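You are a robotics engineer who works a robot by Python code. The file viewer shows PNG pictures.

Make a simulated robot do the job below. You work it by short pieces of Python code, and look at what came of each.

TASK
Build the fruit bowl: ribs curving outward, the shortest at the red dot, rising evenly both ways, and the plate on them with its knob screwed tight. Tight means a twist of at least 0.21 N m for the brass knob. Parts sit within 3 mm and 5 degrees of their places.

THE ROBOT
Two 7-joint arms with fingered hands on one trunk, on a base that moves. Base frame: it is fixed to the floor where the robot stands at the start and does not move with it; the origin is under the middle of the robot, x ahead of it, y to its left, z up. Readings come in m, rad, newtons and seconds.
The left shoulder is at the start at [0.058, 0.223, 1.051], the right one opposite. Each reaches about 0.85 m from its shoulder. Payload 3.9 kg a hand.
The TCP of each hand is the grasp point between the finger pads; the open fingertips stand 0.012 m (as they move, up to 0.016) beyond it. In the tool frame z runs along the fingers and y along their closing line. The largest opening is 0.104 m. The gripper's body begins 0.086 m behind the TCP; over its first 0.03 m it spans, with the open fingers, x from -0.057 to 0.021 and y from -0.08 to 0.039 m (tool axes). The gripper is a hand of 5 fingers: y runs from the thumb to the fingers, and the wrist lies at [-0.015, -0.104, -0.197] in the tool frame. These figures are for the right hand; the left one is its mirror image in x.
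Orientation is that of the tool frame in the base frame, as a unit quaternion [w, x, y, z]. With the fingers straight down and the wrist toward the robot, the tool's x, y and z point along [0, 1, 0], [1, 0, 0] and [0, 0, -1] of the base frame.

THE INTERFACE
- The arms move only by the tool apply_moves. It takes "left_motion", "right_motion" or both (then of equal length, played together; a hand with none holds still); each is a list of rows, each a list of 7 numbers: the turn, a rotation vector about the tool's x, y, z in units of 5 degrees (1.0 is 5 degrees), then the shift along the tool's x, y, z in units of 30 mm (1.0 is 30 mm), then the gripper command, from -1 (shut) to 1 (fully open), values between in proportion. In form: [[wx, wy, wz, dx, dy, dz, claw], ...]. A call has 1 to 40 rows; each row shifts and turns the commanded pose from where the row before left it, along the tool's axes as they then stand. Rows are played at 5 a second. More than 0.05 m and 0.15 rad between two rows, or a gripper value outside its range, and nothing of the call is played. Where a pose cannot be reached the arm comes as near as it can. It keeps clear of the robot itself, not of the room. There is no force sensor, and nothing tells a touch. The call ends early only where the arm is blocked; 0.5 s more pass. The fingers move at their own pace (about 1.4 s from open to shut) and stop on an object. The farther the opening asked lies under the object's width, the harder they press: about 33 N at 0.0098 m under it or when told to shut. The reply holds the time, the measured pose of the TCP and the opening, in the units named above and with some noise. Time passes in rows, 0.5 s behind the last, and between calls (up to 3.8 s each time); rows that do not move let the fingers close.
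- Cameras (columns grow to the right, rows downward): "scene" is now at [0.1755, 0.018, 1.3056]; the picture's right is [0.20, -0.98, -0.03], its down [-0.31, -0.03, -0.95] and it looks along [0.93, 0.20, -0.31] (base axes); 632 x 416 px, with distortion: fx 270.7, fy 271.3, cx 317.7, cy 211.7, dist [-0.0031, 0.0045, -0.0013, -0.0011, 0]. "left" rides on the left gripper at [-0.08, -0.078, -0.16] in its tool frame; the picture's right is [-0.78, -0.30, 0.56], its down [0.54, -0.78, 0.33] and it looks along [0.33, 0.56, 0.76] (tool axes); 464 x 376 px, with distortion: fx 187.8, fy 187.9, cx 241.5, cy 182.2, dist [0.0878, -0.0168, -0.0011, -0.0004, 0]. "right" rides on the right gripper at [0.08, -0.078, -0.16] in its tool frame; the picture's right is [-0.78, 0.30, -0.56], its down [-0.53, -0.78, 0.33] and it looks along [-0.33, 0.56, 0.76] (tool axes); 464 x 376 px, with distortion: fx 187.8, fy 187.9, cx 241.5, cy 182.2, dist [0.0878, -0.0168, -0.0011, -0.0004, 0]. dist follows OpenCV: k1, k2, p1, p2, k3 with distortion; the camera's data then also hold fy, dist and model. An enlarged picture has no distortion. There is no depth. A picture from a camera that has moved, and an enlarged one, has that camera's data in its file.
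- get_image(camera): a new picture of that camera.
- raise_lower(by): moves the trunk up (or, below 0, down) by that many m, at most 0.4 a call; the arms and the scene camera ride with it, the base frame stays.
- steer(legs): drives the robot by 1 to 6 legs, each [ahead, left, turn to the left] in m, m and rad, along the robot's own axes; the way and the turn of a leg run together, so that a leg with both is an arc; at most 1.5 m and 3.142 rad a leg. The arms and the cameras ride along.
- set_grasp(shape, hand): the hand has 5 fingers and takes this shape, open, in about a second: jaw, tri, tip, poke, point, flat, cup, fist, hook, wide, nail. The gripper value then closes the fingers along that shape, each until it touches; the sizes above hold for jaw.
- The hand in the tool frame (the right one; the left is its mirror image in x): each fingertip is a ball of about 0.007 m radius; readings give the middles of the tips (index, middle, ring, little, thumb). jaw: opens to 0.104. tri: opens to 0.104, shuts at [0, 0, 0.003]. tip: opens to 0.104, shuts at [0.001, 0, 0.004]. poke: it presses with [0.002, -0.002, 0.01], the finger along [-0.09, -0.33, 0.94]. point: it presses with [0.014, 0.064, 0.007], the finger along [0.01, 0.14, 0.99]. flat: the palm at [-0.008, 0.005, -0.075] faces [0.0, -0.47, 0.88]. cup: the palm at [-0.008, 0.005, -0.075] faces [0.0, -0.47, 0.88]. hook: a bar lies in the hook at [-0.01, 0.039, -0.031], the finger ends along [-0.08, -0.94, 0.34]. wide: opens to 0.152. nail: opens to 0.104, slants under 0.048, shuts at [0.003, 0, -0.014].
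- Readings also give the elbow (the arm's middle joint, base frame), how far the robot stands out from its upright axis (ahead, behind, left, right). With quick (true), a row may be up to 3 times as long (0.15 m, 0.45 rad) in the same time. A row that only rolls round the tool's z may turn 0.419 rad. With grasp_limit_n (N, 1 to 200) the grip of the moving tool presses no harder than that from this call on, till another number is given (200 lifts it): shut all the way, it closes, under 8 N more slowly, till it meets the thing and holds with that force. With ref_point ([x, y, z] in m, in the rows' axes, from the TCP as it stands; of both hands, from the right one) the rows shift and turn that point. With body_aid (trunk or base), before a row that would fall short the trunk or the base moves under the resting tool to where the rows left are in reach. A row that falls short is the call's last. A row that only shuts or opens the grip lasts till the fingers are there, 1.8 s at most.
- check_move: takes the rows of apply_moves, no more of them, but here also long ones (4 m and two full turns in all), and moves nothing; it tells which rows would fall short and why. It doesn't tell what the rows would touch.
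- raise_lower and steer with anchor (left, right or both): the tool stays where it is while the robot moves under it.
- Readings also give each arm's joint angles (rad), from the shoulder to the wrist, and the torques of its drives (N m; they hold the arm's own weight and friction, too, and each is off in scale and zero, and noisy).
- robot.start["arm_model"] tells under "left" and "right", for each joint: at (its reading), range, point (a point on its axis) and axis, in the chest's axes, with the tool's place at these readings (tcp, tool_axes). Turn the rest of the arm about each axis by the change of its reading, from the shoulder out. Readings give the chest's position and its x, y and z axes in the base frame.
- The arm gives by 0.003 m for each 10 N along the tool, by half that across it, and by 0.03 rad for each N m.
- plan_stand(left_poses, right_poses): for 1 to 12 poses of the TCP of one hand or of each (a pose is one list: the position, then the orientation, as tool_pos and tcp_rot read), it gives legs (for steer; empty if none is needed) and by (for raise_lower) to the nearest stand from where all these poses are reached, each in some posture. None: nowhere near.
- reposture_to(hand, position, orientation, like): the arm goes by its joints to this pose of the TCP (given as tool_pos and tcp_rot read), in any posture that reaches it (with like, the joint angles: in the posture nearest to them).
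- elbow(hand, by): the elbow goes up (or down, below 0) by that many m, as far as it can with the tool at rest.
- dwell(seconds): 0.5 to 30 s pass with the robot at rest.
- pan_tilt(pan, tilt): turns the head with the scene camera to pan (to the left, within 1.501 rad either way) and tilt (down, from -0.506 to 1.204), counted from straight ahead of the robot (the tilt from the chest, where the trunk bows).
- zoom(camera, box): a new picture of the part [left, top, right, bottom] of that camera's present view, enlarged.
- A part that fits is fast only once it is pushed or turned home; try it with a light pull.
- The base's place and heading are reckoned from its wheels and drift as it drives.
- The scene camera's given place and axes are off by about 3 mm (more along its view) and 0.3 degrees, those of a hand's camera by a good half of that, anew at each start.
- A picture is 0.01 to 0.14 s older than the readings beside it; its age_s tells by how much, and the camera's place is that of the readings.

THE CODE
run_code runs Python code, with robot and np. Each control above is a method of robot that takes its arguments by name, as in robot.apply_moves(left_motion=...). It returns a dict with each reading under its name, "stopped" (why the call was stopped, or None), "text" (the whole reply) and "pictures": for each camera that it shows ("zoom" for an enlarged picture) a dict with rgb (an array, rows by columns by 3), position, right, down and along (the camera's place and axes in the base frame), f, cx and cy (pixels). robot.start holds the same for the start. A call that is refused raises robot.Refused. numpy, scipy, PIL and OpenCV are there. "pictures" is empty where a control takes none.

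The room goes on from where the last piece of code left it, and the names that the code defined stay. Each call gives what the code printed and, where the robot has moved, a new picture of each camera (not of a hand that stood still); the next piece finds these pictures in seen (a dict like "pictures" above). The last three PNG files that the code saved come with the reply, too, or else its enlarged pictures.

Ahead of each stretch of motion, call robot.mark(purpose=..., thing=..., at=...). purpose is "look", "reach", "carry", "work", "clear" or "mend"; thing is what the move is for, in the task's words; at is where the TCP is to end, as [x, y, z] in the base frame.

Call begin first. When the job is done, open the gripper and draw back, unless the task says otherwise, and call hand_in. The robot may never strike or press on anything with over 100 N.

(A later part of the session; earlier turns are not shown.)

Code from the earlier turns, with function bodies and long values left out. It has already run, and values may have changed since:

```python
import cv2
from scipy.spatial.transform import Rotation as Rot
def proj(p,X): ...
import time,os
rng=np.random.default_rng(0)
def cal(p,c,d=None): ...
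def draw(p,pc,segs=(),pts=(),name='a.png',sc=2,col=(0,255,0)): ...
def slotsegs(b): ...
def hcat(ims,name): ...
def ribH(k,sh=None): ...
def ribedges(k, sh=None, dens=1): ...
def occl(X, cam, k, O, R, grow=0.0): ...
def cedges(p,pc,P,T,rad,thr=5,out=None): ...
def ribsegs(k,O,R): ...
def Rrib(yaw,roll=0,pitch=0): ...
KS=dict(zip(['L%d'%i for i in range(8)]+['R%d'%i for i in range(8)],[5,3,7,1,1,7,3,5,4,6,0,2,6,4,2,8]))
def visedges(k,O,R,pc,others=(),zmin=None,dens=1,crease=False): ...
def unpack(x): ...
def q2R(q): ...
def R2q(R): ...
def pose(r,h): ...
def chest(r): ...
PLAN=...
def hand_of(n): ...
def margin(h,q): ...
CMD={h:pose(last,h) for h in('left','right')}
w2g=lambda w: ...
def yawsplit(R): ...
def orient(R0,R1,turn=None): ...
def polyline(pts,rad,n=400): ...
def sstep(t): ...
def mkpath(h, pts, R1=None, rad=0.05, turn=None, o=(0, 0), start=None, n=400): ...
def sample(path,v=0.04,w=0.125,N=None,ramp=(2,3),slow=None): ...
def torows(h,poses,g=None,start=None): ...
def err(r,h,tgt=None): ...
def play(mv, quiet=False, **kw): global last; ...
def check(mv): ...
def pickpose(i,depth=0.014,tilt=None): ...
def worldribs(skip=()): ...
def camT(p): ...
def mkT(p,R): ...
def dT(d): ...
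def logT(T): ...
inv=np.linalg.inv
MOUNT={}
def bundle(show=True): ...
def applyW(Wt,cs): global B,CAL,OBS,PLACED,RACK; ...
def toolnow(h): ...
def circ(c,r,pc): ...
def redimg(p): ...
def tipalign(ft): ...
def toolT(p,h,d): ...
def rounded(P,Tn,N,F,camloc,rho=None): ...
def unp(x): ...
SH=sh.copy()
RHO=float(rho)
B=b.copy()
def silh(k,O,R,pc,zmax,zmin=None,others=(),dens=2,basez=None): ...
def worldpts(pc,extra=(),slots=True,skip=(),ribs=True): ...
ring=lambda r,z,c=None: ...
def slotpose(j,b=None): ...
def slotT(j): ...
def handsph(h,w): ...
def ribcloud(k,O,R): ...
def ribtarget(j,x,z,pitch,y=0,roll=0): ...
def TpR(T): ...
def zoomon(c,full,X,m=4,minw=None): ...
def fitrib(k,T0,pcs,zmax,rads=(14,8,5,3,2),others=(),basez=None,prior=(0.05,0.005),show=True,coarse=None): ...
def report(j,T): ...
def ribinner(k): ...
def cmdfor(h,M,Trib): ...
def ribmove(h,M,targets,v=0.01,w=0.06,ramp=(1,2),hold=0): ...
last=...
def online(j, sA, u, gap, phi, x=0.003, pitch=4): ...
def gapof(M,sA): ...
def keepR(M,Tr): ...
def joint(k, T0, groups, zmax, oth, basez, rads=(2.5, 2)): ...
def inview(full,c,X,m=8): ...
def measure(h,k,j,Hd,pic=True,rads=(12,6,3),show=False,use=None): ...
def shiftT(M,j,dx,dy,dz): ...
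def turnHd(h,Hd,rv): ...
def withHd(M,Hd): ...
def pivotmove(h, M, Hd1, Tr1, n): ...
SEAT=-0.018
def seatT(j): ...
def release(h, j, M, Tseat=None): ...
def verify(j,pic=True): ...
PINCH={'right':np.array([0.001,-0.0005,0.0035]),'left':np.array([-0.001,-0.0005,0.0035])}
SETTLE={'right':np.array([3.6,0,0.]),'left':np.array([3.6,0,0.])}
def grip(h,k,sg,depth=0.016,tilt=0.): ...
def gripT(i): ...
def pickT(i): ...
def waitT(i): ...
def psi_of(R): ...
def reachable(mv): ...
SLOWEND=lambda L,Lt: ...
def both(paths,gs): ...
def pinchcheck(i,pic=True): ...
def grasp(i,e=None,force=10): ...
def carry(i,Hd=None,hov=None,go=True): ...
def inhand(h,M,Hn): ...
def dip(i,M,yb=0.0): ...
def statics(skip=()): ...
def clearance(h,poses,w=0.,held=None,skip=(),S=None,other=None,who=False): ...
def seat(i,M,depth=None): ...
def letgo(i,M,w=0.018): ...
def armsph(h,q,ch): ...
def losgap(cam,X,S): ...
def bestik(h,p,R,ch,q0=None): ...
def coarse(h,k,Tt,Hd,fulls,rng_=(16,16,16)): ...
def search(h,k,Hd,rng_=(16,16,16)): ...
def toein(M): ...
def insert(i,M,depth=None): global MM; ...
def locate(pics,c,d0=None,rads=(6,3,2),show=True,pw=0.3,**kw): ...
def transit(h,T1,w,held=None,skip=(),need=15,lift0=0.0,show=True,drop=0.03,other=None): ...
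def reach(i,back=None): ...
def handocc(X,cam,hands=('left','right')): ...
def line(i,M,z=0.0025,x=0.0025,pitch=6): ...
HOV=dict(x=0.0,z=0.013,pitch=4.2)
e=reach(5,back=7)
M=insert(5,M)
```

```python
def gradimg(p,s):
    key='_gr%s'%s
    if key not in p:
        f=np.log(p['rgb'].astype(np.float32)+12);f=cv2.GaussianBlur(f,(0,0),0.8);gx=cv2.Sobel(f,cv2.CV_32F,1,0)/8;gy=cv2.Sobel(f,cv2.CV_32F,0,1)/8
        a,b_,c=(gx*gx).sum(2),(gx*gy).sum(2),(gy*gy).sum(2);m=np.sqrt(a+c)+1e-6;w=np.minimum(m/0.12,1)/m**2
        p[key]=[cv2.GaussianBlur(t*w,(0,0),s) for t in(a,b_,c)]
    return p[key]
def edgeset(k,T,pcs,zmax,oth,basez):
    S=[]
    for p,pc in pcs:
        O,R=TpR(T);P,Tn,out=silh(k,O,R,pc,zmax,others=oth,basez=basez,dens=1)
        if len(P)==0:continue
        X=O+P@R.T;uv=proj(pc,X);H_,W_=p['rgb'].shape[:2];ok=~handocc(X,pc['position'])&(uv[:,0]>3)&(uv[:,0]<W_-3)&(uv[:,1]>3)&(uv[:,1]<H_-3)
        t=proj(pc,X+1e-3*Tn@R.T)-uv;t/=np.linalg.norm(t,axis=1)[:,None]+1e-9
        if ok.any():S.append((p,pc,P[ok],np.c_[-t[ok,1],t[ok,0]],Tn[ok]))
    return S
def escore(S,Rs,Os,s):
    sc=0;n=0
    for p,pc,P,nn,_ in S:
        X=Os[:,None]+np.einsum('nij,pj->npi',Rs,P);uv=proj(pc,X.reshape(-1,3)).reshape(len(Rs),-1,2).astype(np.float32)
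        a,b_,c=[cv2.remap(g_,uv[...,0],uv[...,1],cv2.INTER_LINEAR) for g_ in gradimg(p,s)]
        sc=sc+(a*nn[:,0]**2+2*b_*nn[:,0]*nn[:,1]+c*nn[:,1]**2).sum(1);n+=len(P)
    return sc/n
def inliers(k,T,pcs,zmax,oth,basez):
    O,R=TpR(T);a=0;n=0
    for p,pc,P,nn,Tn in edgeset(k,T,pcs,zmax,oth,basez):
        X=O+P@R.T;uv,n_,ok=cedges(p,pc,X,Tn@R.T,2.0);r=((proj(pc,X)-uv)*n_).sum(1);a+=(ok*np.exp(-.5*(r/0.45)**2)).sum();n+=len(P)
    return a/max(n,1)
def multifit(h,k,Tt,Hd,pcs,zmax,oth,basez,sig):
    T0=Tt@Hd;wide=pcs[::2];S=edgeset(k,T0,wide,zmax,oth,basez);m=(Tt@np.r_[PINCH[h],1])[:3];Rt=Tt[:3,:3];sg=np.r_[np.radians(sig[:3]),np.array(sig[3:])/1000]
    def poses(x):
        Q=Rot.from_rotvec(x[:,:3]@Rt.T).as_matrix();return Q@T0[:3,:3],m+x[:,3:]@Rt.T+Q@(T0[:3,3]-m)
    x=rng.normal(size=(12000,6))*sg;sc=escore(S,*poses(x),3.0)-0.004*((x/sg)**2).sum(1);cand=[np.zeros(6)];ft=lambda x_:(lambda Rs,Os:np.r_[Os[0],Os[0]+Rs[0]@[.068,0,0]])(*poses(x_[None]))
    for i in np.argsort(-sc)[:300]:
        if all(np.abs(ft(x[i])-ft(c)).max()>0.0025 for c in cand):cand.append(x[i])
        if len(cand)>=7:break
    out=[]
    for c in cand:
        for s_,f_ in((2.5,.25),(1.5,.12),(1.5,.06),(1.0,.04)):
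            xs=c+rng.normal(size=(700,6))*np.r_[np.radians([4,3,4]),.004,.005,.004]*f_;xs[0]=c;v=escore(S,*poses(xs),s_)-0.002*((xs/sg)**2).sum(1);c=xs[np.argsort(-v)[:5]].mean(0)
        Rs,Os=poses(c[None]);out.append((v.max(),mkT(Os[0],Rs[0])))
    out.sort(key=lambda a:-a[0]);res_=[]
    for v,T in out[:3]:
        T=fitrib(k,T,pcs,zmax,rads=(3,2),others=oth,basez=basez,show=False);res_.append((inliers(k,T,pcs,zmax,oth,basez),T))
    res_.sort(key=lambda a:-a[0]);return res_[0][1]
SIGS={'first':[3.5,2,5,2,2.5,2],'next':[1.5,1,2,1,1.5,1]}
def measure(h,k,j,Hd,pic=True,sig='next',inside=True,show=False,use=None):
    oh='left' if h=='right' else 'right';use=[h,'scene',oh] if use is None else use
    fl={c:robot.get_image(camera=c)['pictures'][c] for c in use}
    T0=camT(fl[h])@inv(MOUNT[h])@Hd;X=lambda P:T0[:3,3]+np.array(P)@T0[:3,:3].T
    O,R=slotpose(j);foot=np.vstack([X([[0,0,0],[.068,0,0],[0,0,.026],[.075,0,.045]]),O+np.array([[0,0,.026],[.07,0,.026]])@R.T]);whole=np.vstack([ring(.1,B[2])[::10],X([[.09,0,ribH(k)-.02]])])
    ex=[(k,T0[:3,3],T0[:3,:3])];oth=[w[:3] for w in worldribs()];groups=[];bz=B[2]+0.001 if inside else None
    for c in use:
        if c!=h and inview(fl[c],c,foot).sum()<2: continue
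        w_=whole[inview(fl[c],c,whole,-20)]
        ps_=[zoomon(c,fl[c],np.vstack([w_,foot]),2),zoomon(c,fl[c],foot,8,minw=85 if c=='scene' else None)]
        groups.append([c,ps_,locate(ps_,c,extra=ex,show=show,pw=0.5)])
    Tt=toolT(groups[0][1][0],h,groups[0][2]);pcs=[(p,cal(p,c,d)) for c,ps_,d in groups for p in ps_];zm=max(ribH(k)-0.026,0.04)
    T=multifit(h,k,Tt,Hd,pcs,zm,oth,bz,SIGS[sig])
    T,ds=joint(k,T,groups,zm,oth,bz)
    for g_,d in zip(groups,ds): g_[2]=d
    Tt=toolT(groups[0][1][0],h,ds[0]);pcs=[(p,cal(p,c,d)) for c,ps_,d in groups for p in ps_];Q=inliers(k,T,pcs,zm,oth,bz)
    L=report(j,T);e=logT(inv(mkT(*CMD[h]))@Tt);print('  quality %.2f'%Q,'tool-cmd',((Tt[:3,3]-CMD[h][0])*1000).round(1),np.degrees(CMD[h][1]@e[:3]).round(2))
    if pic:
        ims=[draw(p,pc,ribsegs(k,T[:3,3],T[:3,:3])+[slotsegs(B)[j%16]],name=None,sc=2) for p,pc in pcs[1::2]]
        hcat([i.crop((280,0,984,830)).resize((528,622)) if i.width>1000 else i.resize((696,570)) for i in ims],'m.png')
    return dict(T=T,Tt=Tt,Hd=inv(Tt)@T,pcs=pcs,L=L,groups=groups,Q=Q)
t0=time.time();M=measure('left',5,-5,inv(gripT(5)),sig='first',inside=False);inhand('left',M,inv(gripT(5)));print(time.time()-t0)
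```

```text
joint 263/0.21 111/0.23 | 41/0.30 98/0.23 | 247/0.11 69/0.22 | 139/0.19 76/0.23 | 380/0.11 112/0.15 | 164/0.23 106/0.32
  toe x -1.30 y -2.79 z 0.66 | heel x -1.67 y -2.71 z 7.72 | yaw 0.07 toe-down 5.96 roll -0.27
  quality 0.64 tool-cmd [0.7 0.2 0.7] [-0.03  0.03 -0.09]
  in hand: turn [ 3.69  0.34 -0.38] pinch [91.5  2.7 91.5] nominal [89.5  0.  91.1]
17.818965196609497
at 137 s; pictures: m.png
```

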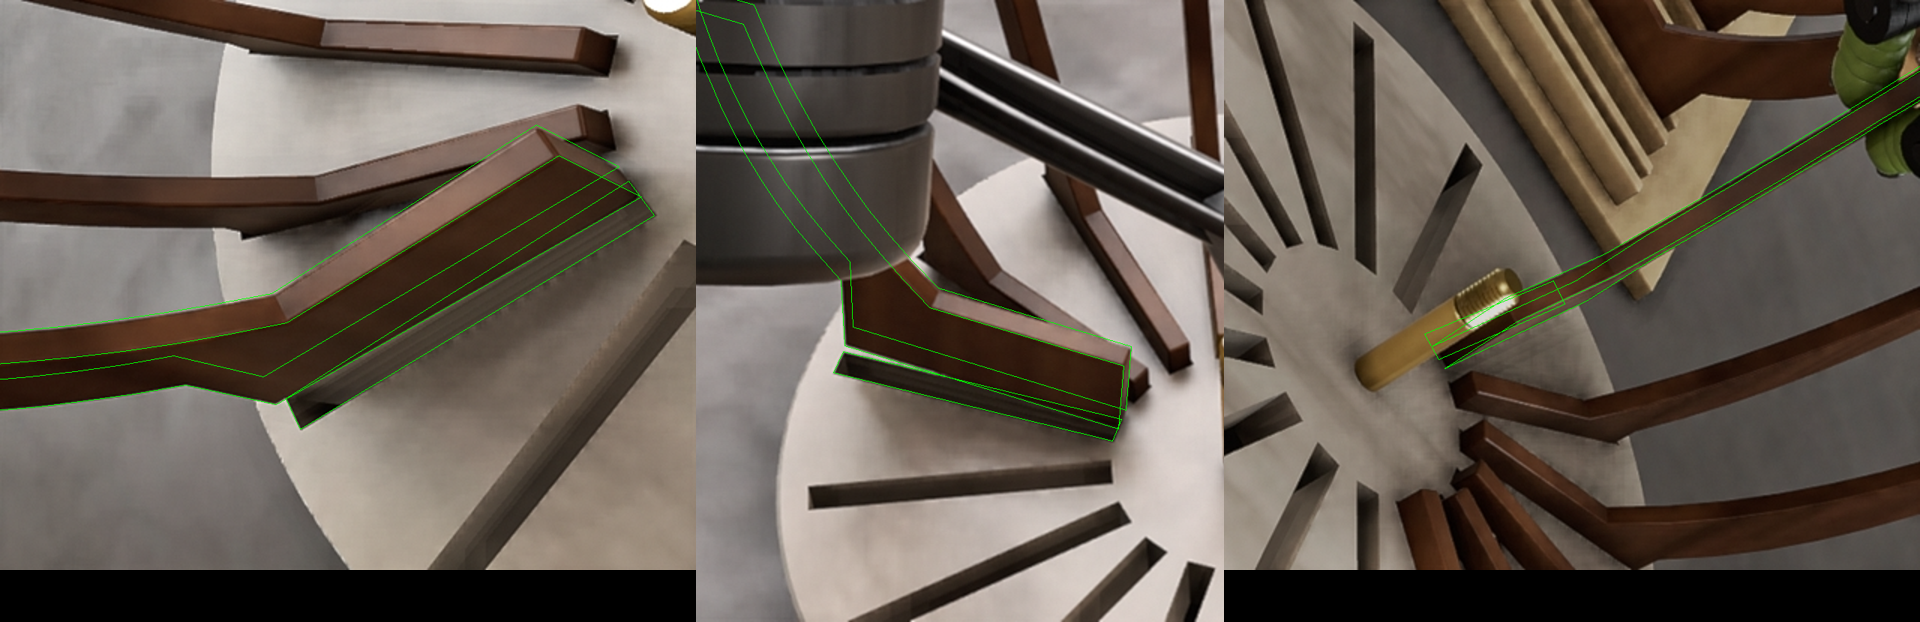

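```python
def gate(M,q=0.5):
    global MM
    MM=M
    if M['Q']<q: raise RuntimeError('poor fit')
    return M
def carry(i,Hd=None,hov=None):
    n,j,sg=PLAN[i];h=hand_of(n);k=KS[n];Hd=inv(gripT(i)) if Hd is None else Hd;hv=HOV if hov is None else hov
    T1=ribtarget(j,hv['x'],hv['z'],hv['pitch'])@inv(Hd)
    path=transit(h,T1,0,(k,Hd),need=18,lift0=0.03,drop=0.025)
    mv={h:(sample(path,v=0.038,w=0.12,ramp=(3,3),slow=SLOWEND),None)};reachable(mv)
    robot.mark(purpose="carry",thing="rib",at=[float(v) for v in (seatT(j)@inv(Hd))[:3,3]])
    r=play(mv);print('  tips',r[h+'_fingertips'][0],r[h+'_fingertips'][4])
    M=measure(h,k,j,Hd,sig='first',inside=False);inhand(h,M,Hd);return gate(M)
def line(i,M,z=0.0025,x=0.0025,pitch=6):
    n,j,sg=PLAN[i];h=hand_of(n);k=KS[n]
    ps=ribmove(h,M,[ribtarget(j,x,z,pitch)],v=0.008,w=0.05,ramp=(1,2));print('  clear',clearance(h,ps,0,(k,M['Hd']))[:2])
    r=play({h:(ps,None)})
    M2=measure(h,k,j,M['Hd'],inside=False);inhand(h,M2,inv(gripT(i)));return gate(M2)
def dip(i,M,yb=0.0):
    n,j,sg=PLAN[i];h=hand_of(n);k=KS[n];z0=M['L'][2,3]-0.026
    tg=[keepR(M,ribtarget(j,0.0022,float(np.clip(z0,0.0008,0.0012)),0,y=yb)),keepR(M,ribtarget(j,0.002,-0.003,0,y=yb)),keepR(M,ribtarget(j,-0.0016,-0.004,0,y=yb))]
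    ps=ribmove(h,M,tg,v=0.0035,ramp=(0,0))
    r=play({h:(ps,None)})
    M2=measure(h,k,j,M['Hd']);inhand(h,M2,inv(gripT(i)));M2['Hfree']=M['Hd'];return gate(M2)
def seat(i,M,depth=None):
    n,j,sg=PLAN[i];h=hand_of(n);k=KS[n];depth=SEAT-0.0004 if depth is None else depth;assert toein(M)
    Mf=withHd(M,M.get('Hfree',M['Hd']))
    tg=[ribtarget(j,-0.0009,-0.0075,2.5),ribtarget(j,-0.0002,depth,0)];ps=[];st=CMD[h]
    for Tr,nn in zip(tg,(2,3)):
        p,R=cmdfor(h,Mf,Tr);ps+=sample(mkpath(h,[p],R,start=st,n=30),N=nn,ramp=(0,0));st=(p,R)
    print('  clear',clearance(h,ps,0.002)[0])
    r=play({h:(ps,None)})
    M2=measure(h,k,j,Mf['Hd']);inhand(h,M2,inv(gripT(i)));L=M2['L'];heel=(L@[SH[0],0,0,1])[:3]
    M2['ok']=max(L[2,3],heel[2])-0.026<depth+0.0025 and abs(L[1,3])<0.0012;return gate(M2,0.45)
def insert(i,M,depth=None,skipline=False):
    if not skipline: M=line(i,M)
    L=M['L']
    if abs(L[1,3])>0.0035 or abs(L[0,3]-0.0025)>0.004: print('  again');M=line(i,M,z=0.002)
    M=dip(i,M)
    if not toein(M): print('TOE NOT IN');return M
    M=seat(i,M,depth)
    if not M['ok']: print('NOT SEATED');return M
    letgo(i,M);print('DONE',i);return M
M=insert(5,M,skipline=True)
```

```text
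left n 6 t 138.4 err [-0.7 -1.9  0. ] [ 0.14  0.13 -0.05] w 0.0009 q [1.496, 0.52, -1.826, 1.922, 0.482, -1.464, 1.227] chest 1.1912 None
  joint 269/0.13 115/0.22 | 41/0.81 96/0.24 | 248/0.11 76/0.31 | 140/0.16 73/0.27 | 381/0.15 115/0.26 | 171/0.26 114/0.51
  toe x -9.91 y -5.44 z 1.39 | heel x -10.00 y -2.73 z 3.54 | yaw 2.29 toe-down 1.81 roll -0.50
  quality 0.60 tool-cmd [ 1.1 -1.9 -0.8] [ 0.04  0.14 -0.15]
  in hand: turn [ 4.66 -3.54 -2.94] pinch [91.3  2.9 90.8] nominal [89.5  0.  91.1]
TOE NOT IN
at 138 s; pictures: scene, left, m.png
```

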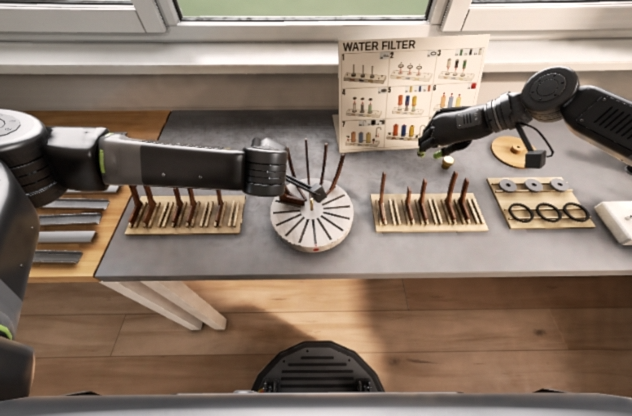

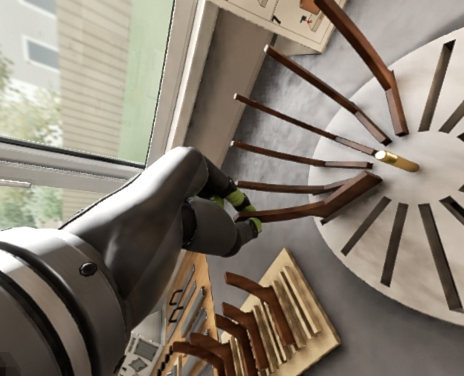

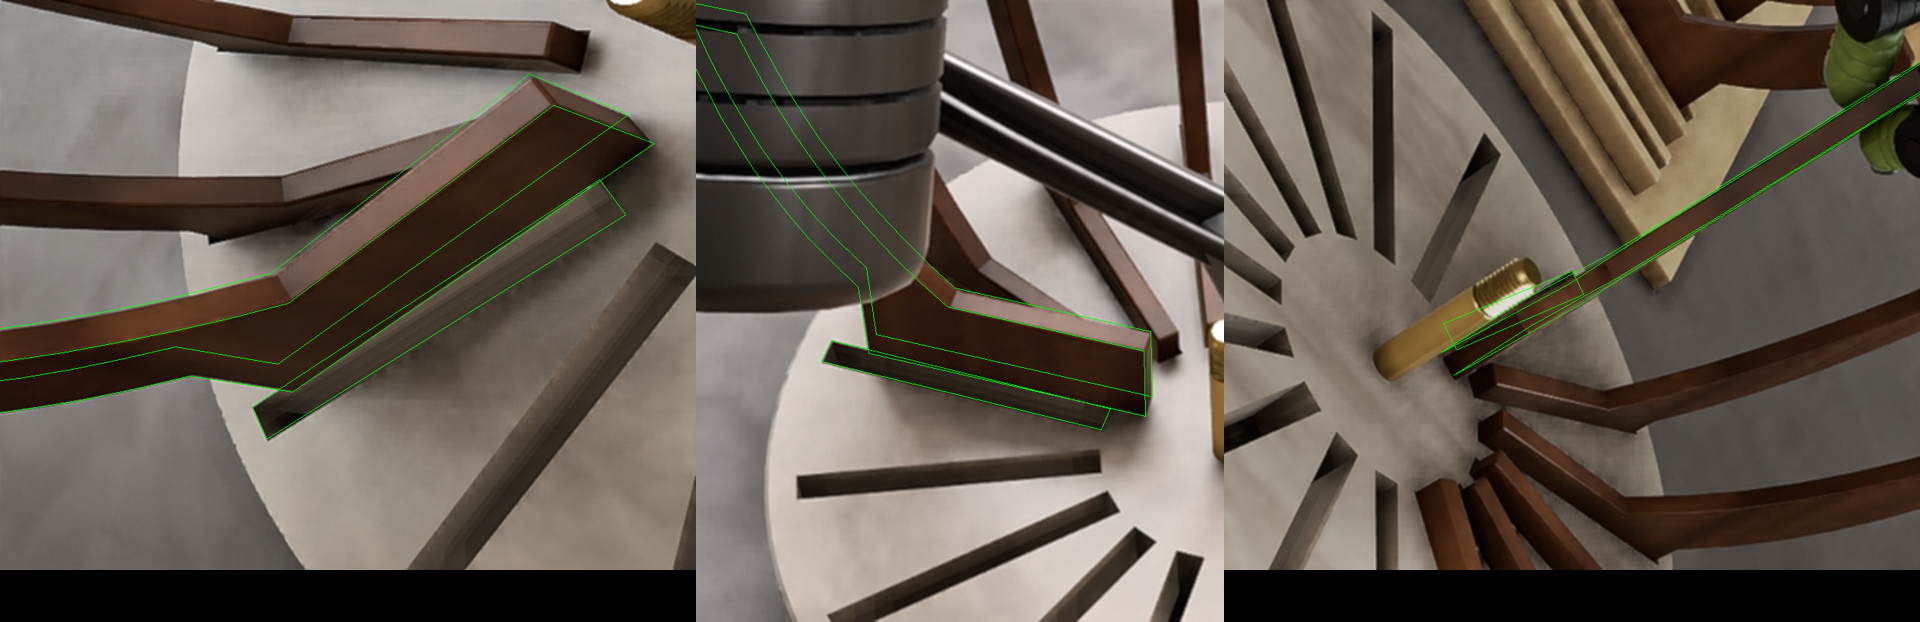

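```python
T=M['T']
for a,(p,pc) in enumerate(M['pcs'][1::2]):
    q=dict(p);q['rgb']=(255*(p['rgb']/255.)**.55).astype(np.uint8)
    im=draw(q,pc,ribsegs(5,*TpR(T)),name=None,sc=4);uv=proj(pc,T[:3,3]+np.array([[0,0,0],[.07,0,.04],[0,0,.03],[.07,0,0]])@T[:3,:3].T)*4
    im.crop((int(uv[:,0].min()-120),int(uv[:,1].min()-120),int(uv[:,0].max()+120),int(uv[:,1].max()+120))).save('z%d.png'%a)
for c,ps_,d in M['groups']: print(c,np.degrees(d[:3]).round(2),(d[3:]*1000).round(1))
```

```text
left [ 0.33 -0.07  0.09] [1.6 2.3 2.4]
scene [0.17 0.22 0.26] [-0.7 -0.1  5.5]
right [ 0.01 -0.09  0.06] [0.8 1.8 2.4]
at 138 s; pictures: z0.png, z1.png, z2.png
```

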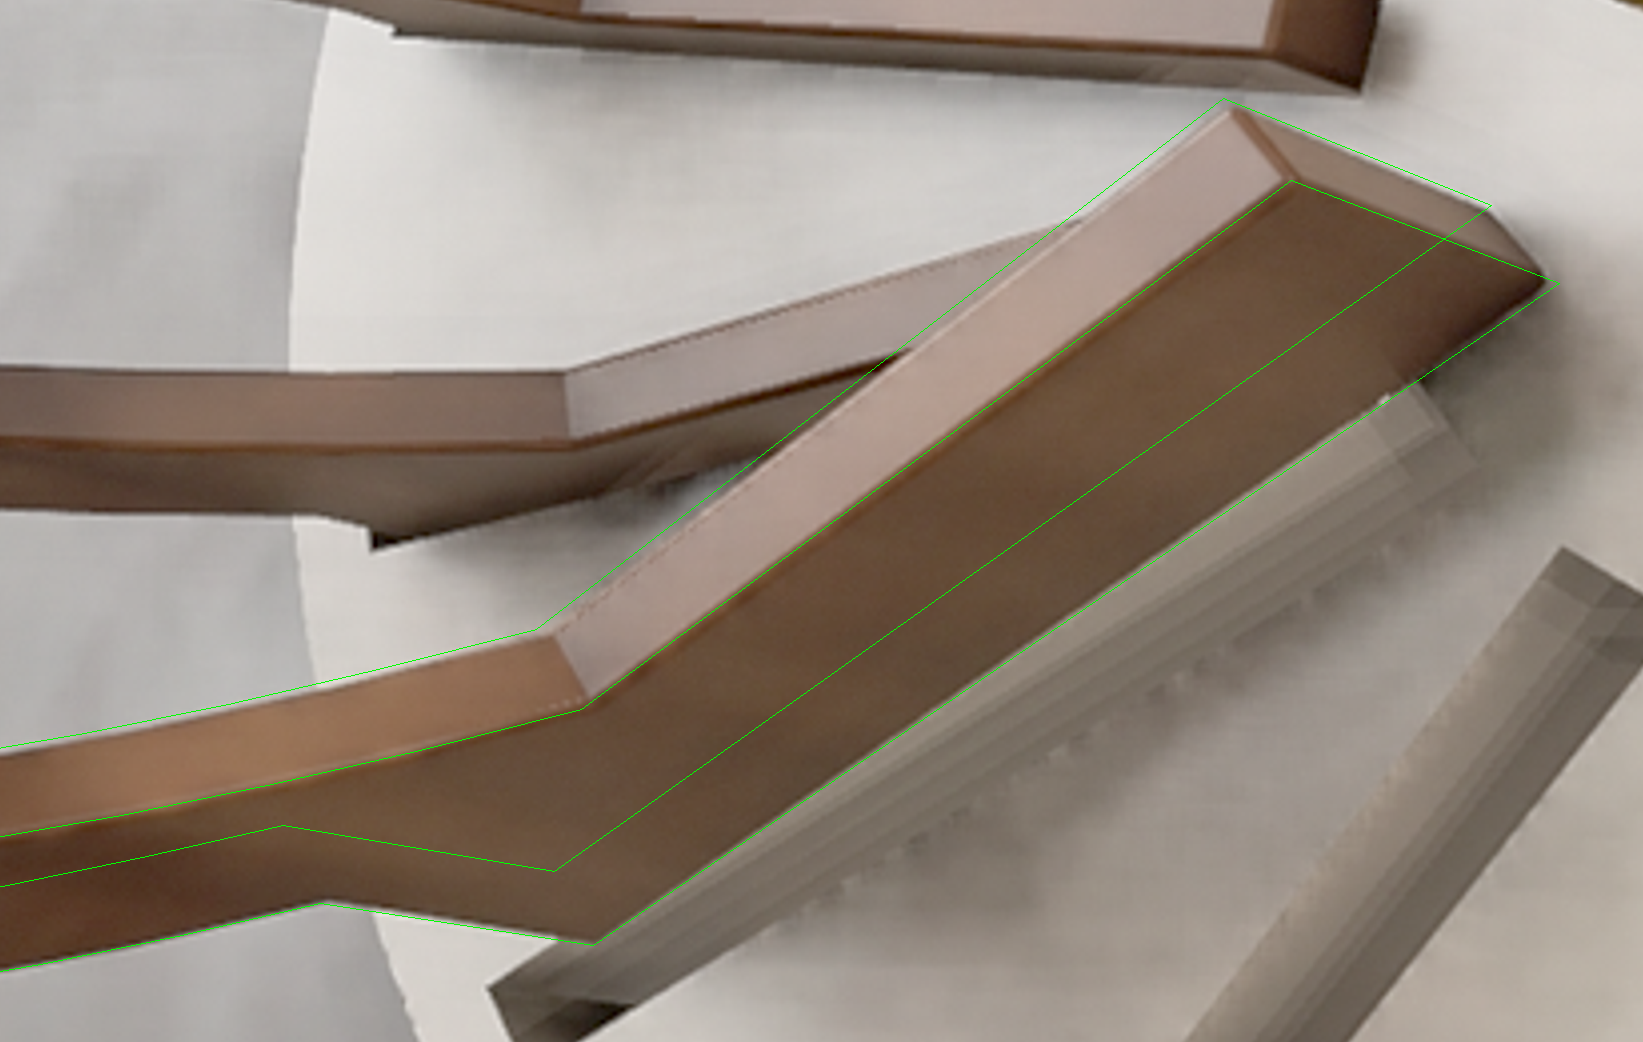

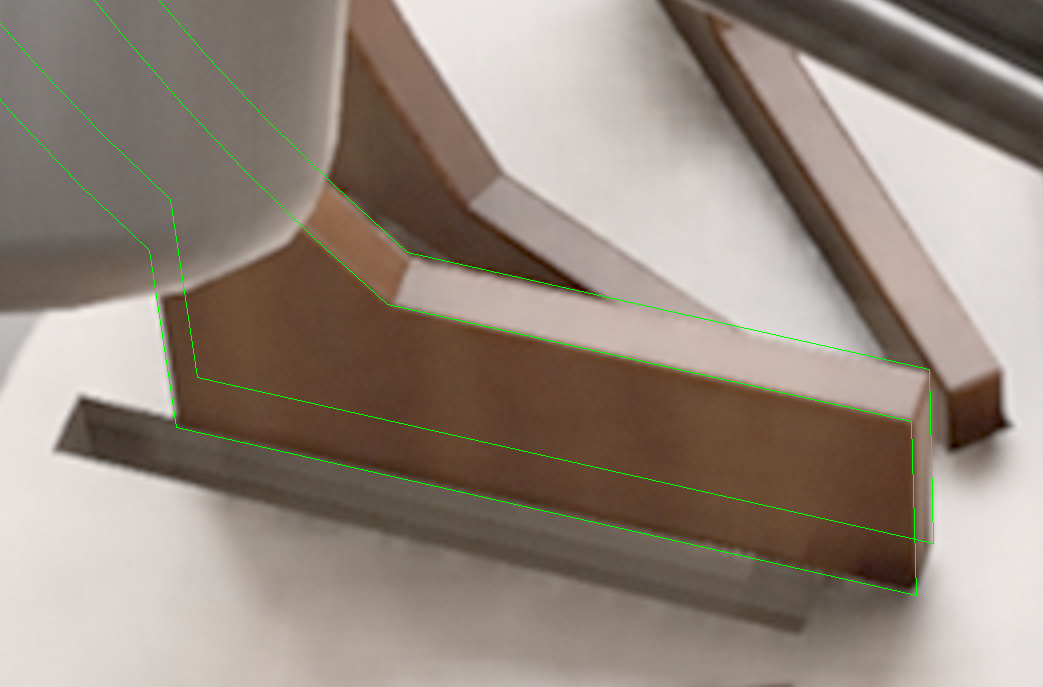

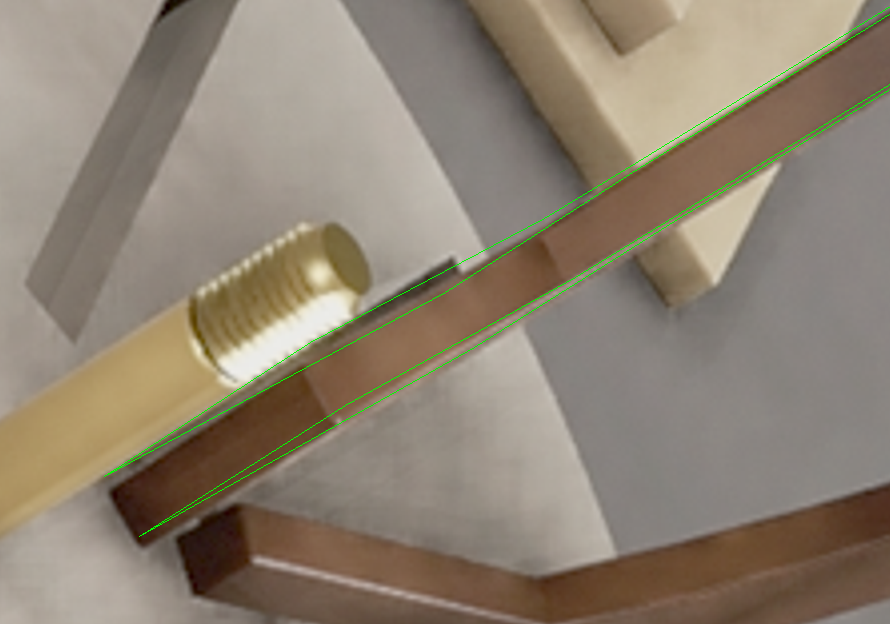

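```python
_mf=multifit
def multifit(h,k,Tt,Hd,pcs,zmax,oth,basez,sig):
    T=_mf(h,k,Tt,Hd,pcs,zmax,oth,basez,sig);best=(inliers(k,T,pcs,zmax,oth,basez),T);out=[round(best[0],2)]
    v=(T@[.03,0,.013,1])[:3]-pcs[0][1]['position'];v/=np.linalg.norm(v)
    for s_ in(-0.003,-0.0015,0.0015,0.003):
        T2=T.copy();T2[:3,3]+=s_*v;T2=fitrib(k,T2,pcs,zmax,rads=(3,2),others=oth,basez=basez,show=False);q=inliers(k,T2,pcs,zmax,oth,basez);out.append(round(q,2))
        if q>best[0]:best=(q,T2)
    print('  starts',[float(o) for o in out]);return best[1]
M=measure('left',5,-5,M['Hd'],inside=False);inhand('left',M,inv(gripT(5)))
```

```text
starts [0.59, 0.57, 0.59, 0.59, 0.62]
  joint 270/0.15 115/0.25 | 42/0.66 99/0.32 | 248/0.11 76/0.30 | 150/0.18 73/0.25 | 382/0.14 114/0.21 | 172/0.29 115/0.43
  toe x -9.89 y -5.47 z 1.33 | heel x -9.97 y -2.85 z 3.37 | yaw 2.21 toe-down 1.72 roll -0.60
  quality 0.59 tool-cmd [ 1.  -1.9 -0.7] [-0.    0.09 -0.17]
  in hand: turn [ 4.6  -3.62 -2.91] pinch [91.2  3.  91.1] nominal [89.5  0.  91.1]
at 138 s; pictures: m.png
```

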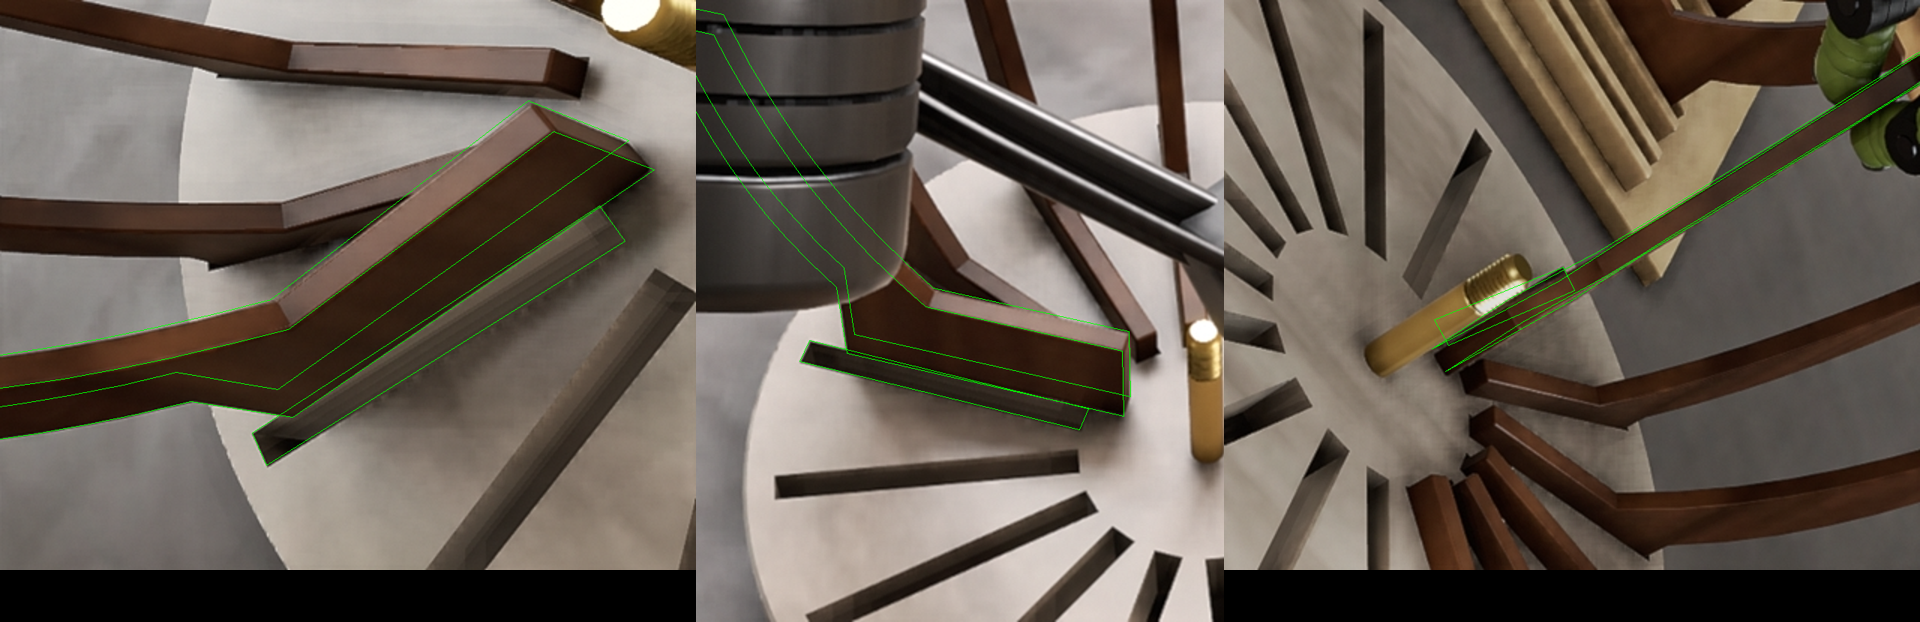

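```python
def silh(k,O,R,pc,zmax,zmin=None,others=(),dens=2,basez=None):
    P,Tn,N,F,G=ribedges(k,None,dens);X=O+P@R.T;cl=(pc['position']-O)@R;v=cl-P;v/=np.linalg.norm(v,axis=1)[:,None];a=(N*v).sum(1);b_=(F*v).sum(1)
    hi=np.maximum(a,b_);lo=np.minimum(a,b_);vis=(hi>0.2)&(P[:,2]<zmax);cre=lo>0.25
    if zmin is not None: vis&=(P[:,2]>zmin)&~cre
    if basez is not None: vis&=X[:,2]>basez
    idx=np.where(vis)[0];ok=~occl(X[idx]+(N+F)[idx]@R.T*0.0003,pc['position'],k,O,R)
    for (k2,O2,R2) in others:
        if ok.any(): ok&=~occl(X[idx],pc['position'],k2,O2,R2,grow=0.001)
    idx=idx[ok];Pr=np.where(cre[:,None],P-0.3*RHO*(N+F),rounded(P,Tn,N,F,cl));out=np.where((a>b_)[:,None],F-0.01*N,N-0.01*F)
    return Pr[idx],Tn[idx],np.where(cre[:,None],N+F,out+np.where((a>b_)[:,None],0,0))[idx]
M=measure('left',5,-5,M['Hd'],inside=False);inhand('left',M,inv(gripT(5)))
T=M['T']
for a,(p,pc) in enumerate(M['pcs'][1::2]):
    q=dict(p);q['rgb']=(255*(p['rgb']/255.)**.55).astype(np.uint8)
    im=draw(q,pc,ribsegs(5,*TpR(T)),name=None,sc=4);uv=proj(pc,T[:3,3]+np.array([[0,0,0],[.07,0,.04],[0,0,.03],[.07,0,0]])@T[:3,:3].T)*4
    if a: im.crop((int(uv[:,0].min()-120),int(uv[:,1].min()-120),int(uv[:,0].max()+120),int(uv[:,1].max()+120))).save('z%d.png'%a)
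```

```text
starts [0.58, 0.58, 0.59, 0.6, 0.61]
  joint 276/0.20 168/0.21 | 44/0.87 142/0.27 | 253/0.11 97/0.22 | 157/0.17 95/0.09 | 380/0.13 111/0.23 | 171/0.28 110/0.45
  toe x -9.43 y -6.22 z 0.39 | heel x -9.56 y -2.94 z 3.01 | yaw 2.77 toe-down 2.20 roll -0.48
  quality 0.62 tool-cmd [ 0.8 -2.  -0.6] [ 0.08  0.02 -0.11]
  in hand: turn [ 4.9  -3.19 -3.27] pinch [91.4  3.1 91.3] nominal [89.5  0.  91.1]
at 138 s; pictures: m.png, z1.png, z2.png
```

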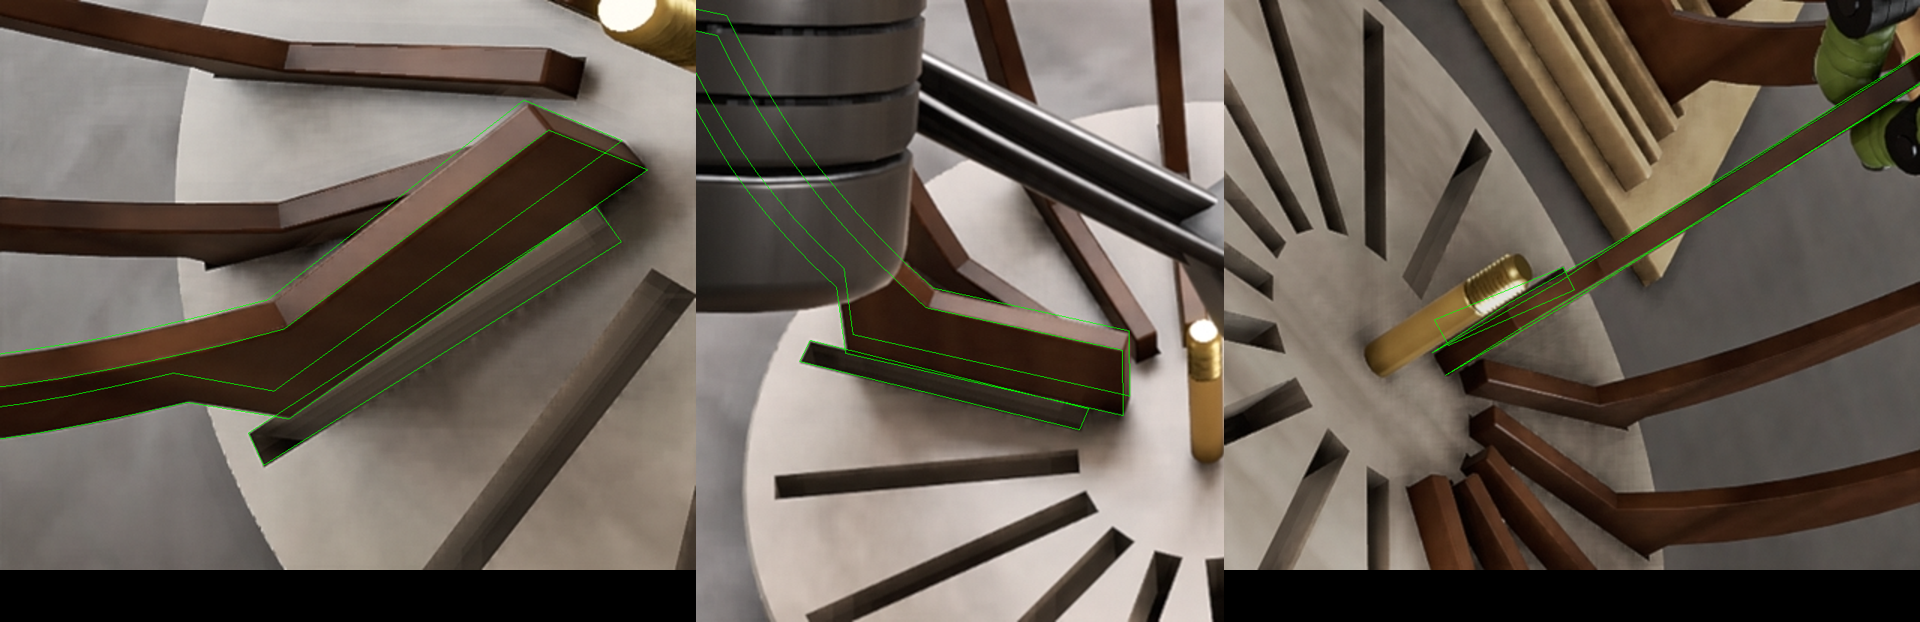

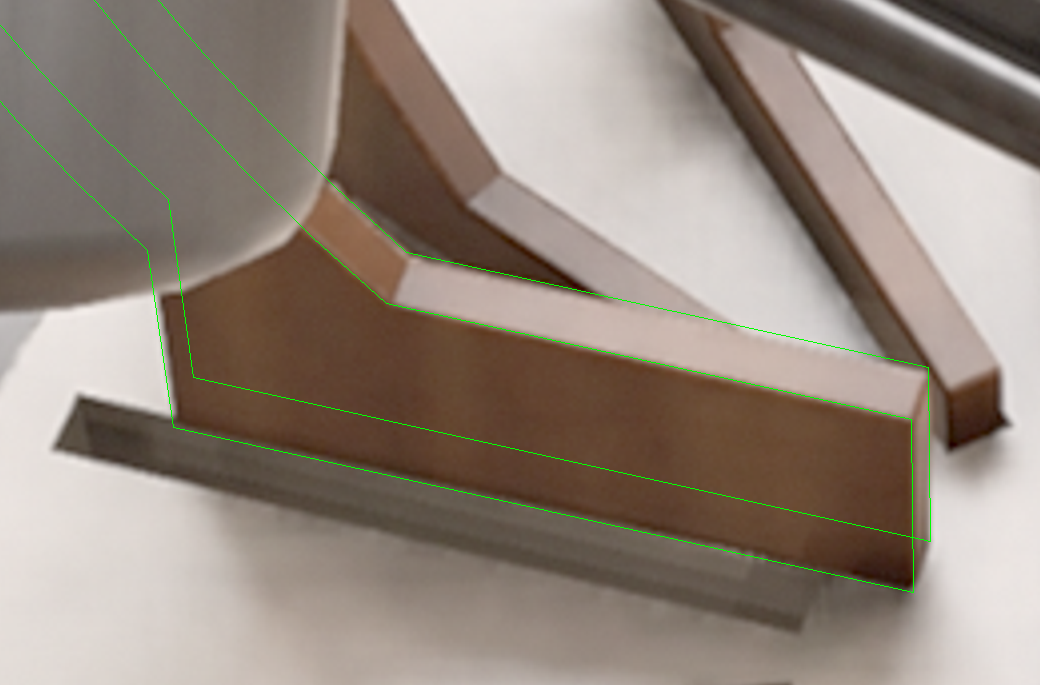

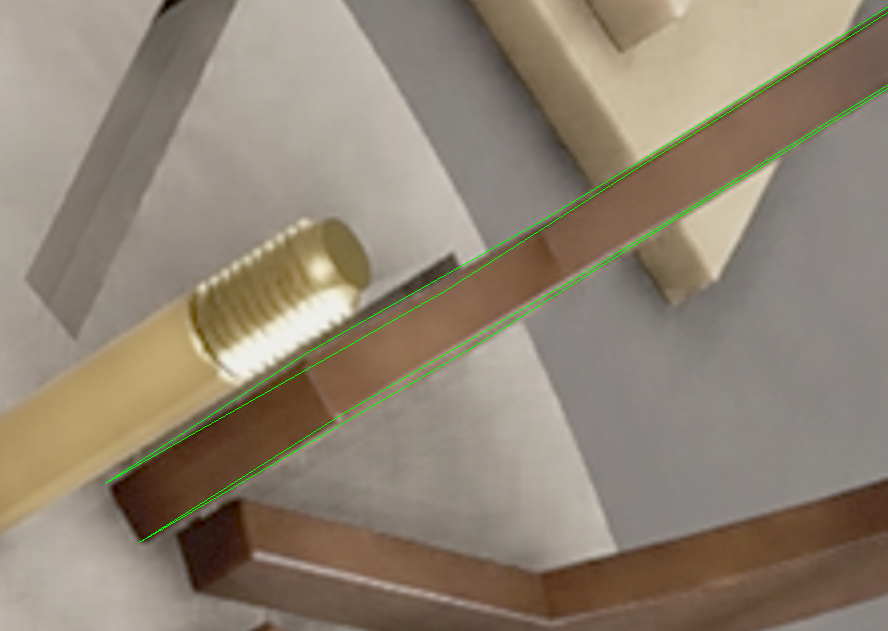

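```python
robot.mark(purpose="mend",thing="rib",at=[float(v) for v in CMD['left'][0]+[0,0,0.007]])
Mf=withHd(M,turnHd('left',M['Hd'],[-1.0,3.3,2.5]))
up=Mf['T'].copy();up[2,3]+=0.007
ps=ribmove('left',Mf,[up,ribtarget(-5,0.0025,0.003,6)],v=0.005,ramp=(0,1));r=play({'left':(ps,None)})
M=measure('left',5,-5,Mf['Hd'],sig='first',inside=False);inhand('left',M,inv(gripT(5)))
```

```text
left n 4 t 139.6 err [1.1 0.2 1.3] [-0.21  0.12 -0.1 ] w 0.0009 q [1.513, 0.548, -1.813, 1.943, 0.496, -1.456, 1.203] chest 1.1913 None
  starts [0.61, 0.61, 0.61, 0.61, 0.62]
  joint 286/0.26 153/0.26 | 62/1.00 130/0.23 | 263/0.11 104/0.11 | 151/0.22 104/0.11 | 368/0.11 103/0.21 | 169/0.31 109/0.21
  toe x 3.03 y -8.27 z 4.79 | heel x 2.49 y -3.21 z 11.63 | yaw 4.29 toe-down 5.77 roll -1.62
  quality 0.67 tool-cmd [ 1.4 -1.   0.6] [-0.04 -0.04 -0.05]
  in hand: turn [ 4.29  0.46 -5.2 ] pinch [92.1  2.7 91.1] nominal [89.5  0.  91.1]
at 140 s; pictures: scene, left, m.png
```

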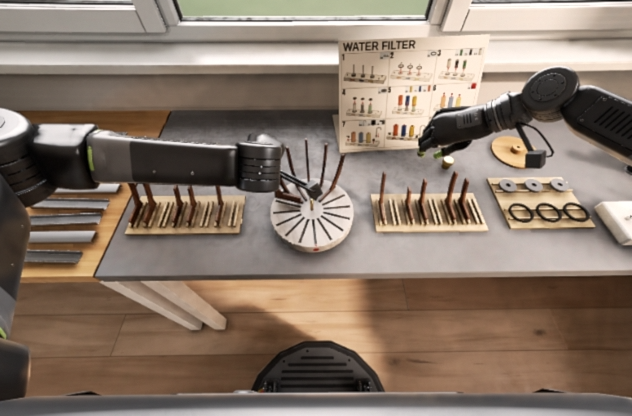

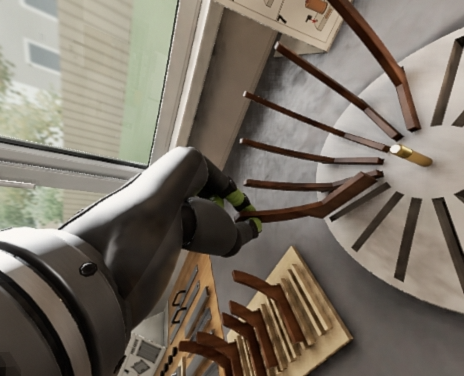

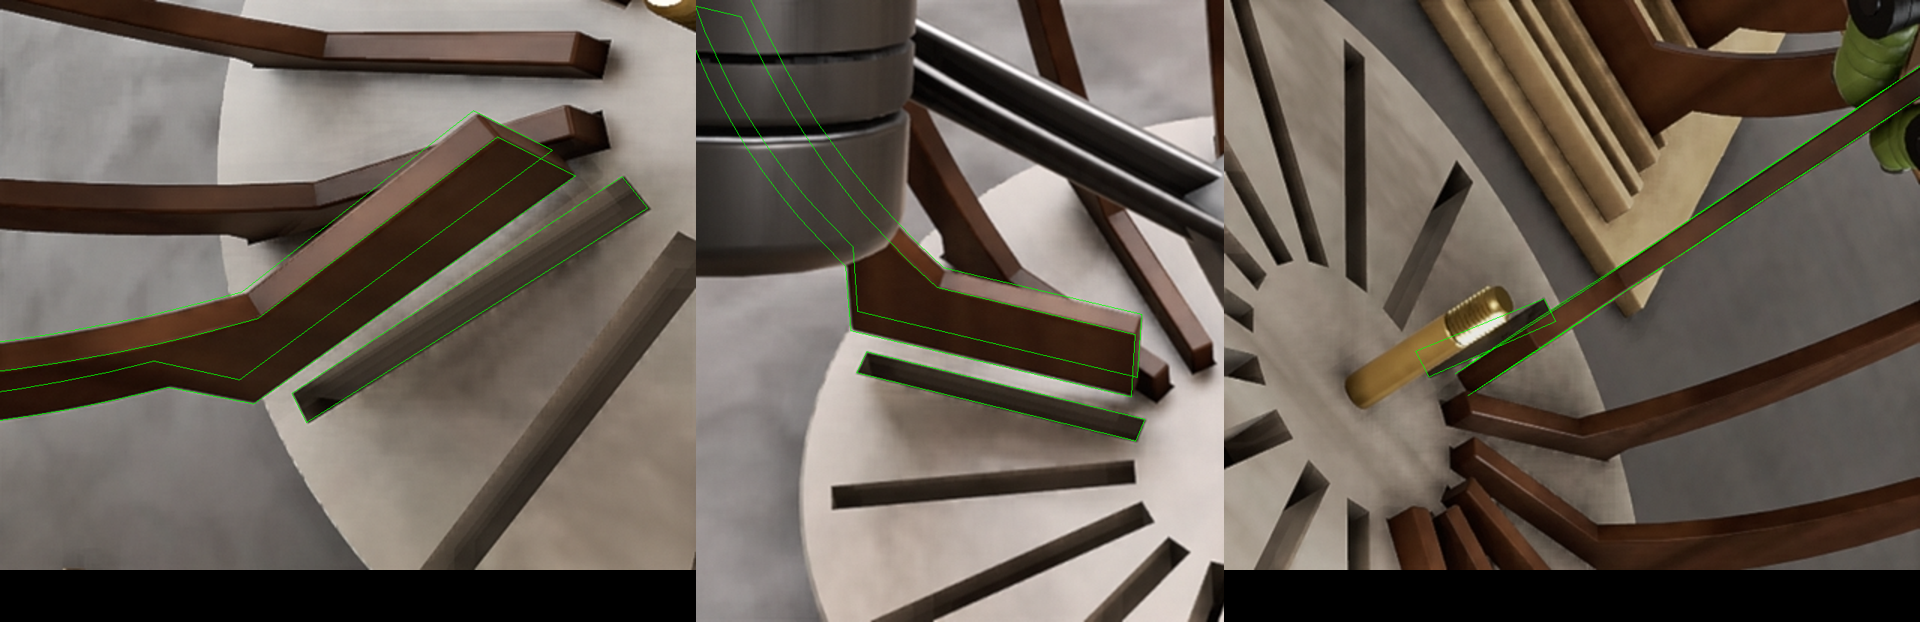

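```python
robot.mark(purpose="carry",thing="rib",at=[float(v) for v in (seatT(-5)@inv(M['Hd']))[:3,3]])
M=line(5,M,z=0.003);print(last['left_fingertips'][0],last['left_fingertips'][4])
```

```text
clear (array([26, 26, 25, 25]), array([3, 6, 8, 8]))
left n 4 t 140.9 err [1.7 0.6 0.3] [-0.04 -0.08 -0.18] w 0.0009 q [1.548, 0.565, -1.84, 1.953, 0.525, -1.388, 1.145] chest 1.1873 None
  starts [0.58, 0.57, 0.58, 0.58, 0.58]
  joint 313/0.36 151/0.20 | 53/0.75 129/0.16 | 264/0.12 113/0.17 | 148/0.22 112/0.19 | 386/0.12 108/0.28 | 164/0.29 102/0.59
  toe x 2.85 y -2.08 z 2.78 | heel x 2.49 y -1.11 z 9.65 | yaw 0.82 toe-down 5.80 roll -0.57
  quality 0.61 tool-cmd [ 1.4 -0.8  0.2] [ 0.01 -0.27 -0.12]
  in hand: turn [ 4.31  0.18 -6.14] pinch [91.8  2.8 91.3] nominal [89.5  0.  91.1]
[-0.0028, 0.0057, 0.0049] [-0.0012, -0.0093, 0.0032]
at 141 s; pictures: scene, left, m.png
```

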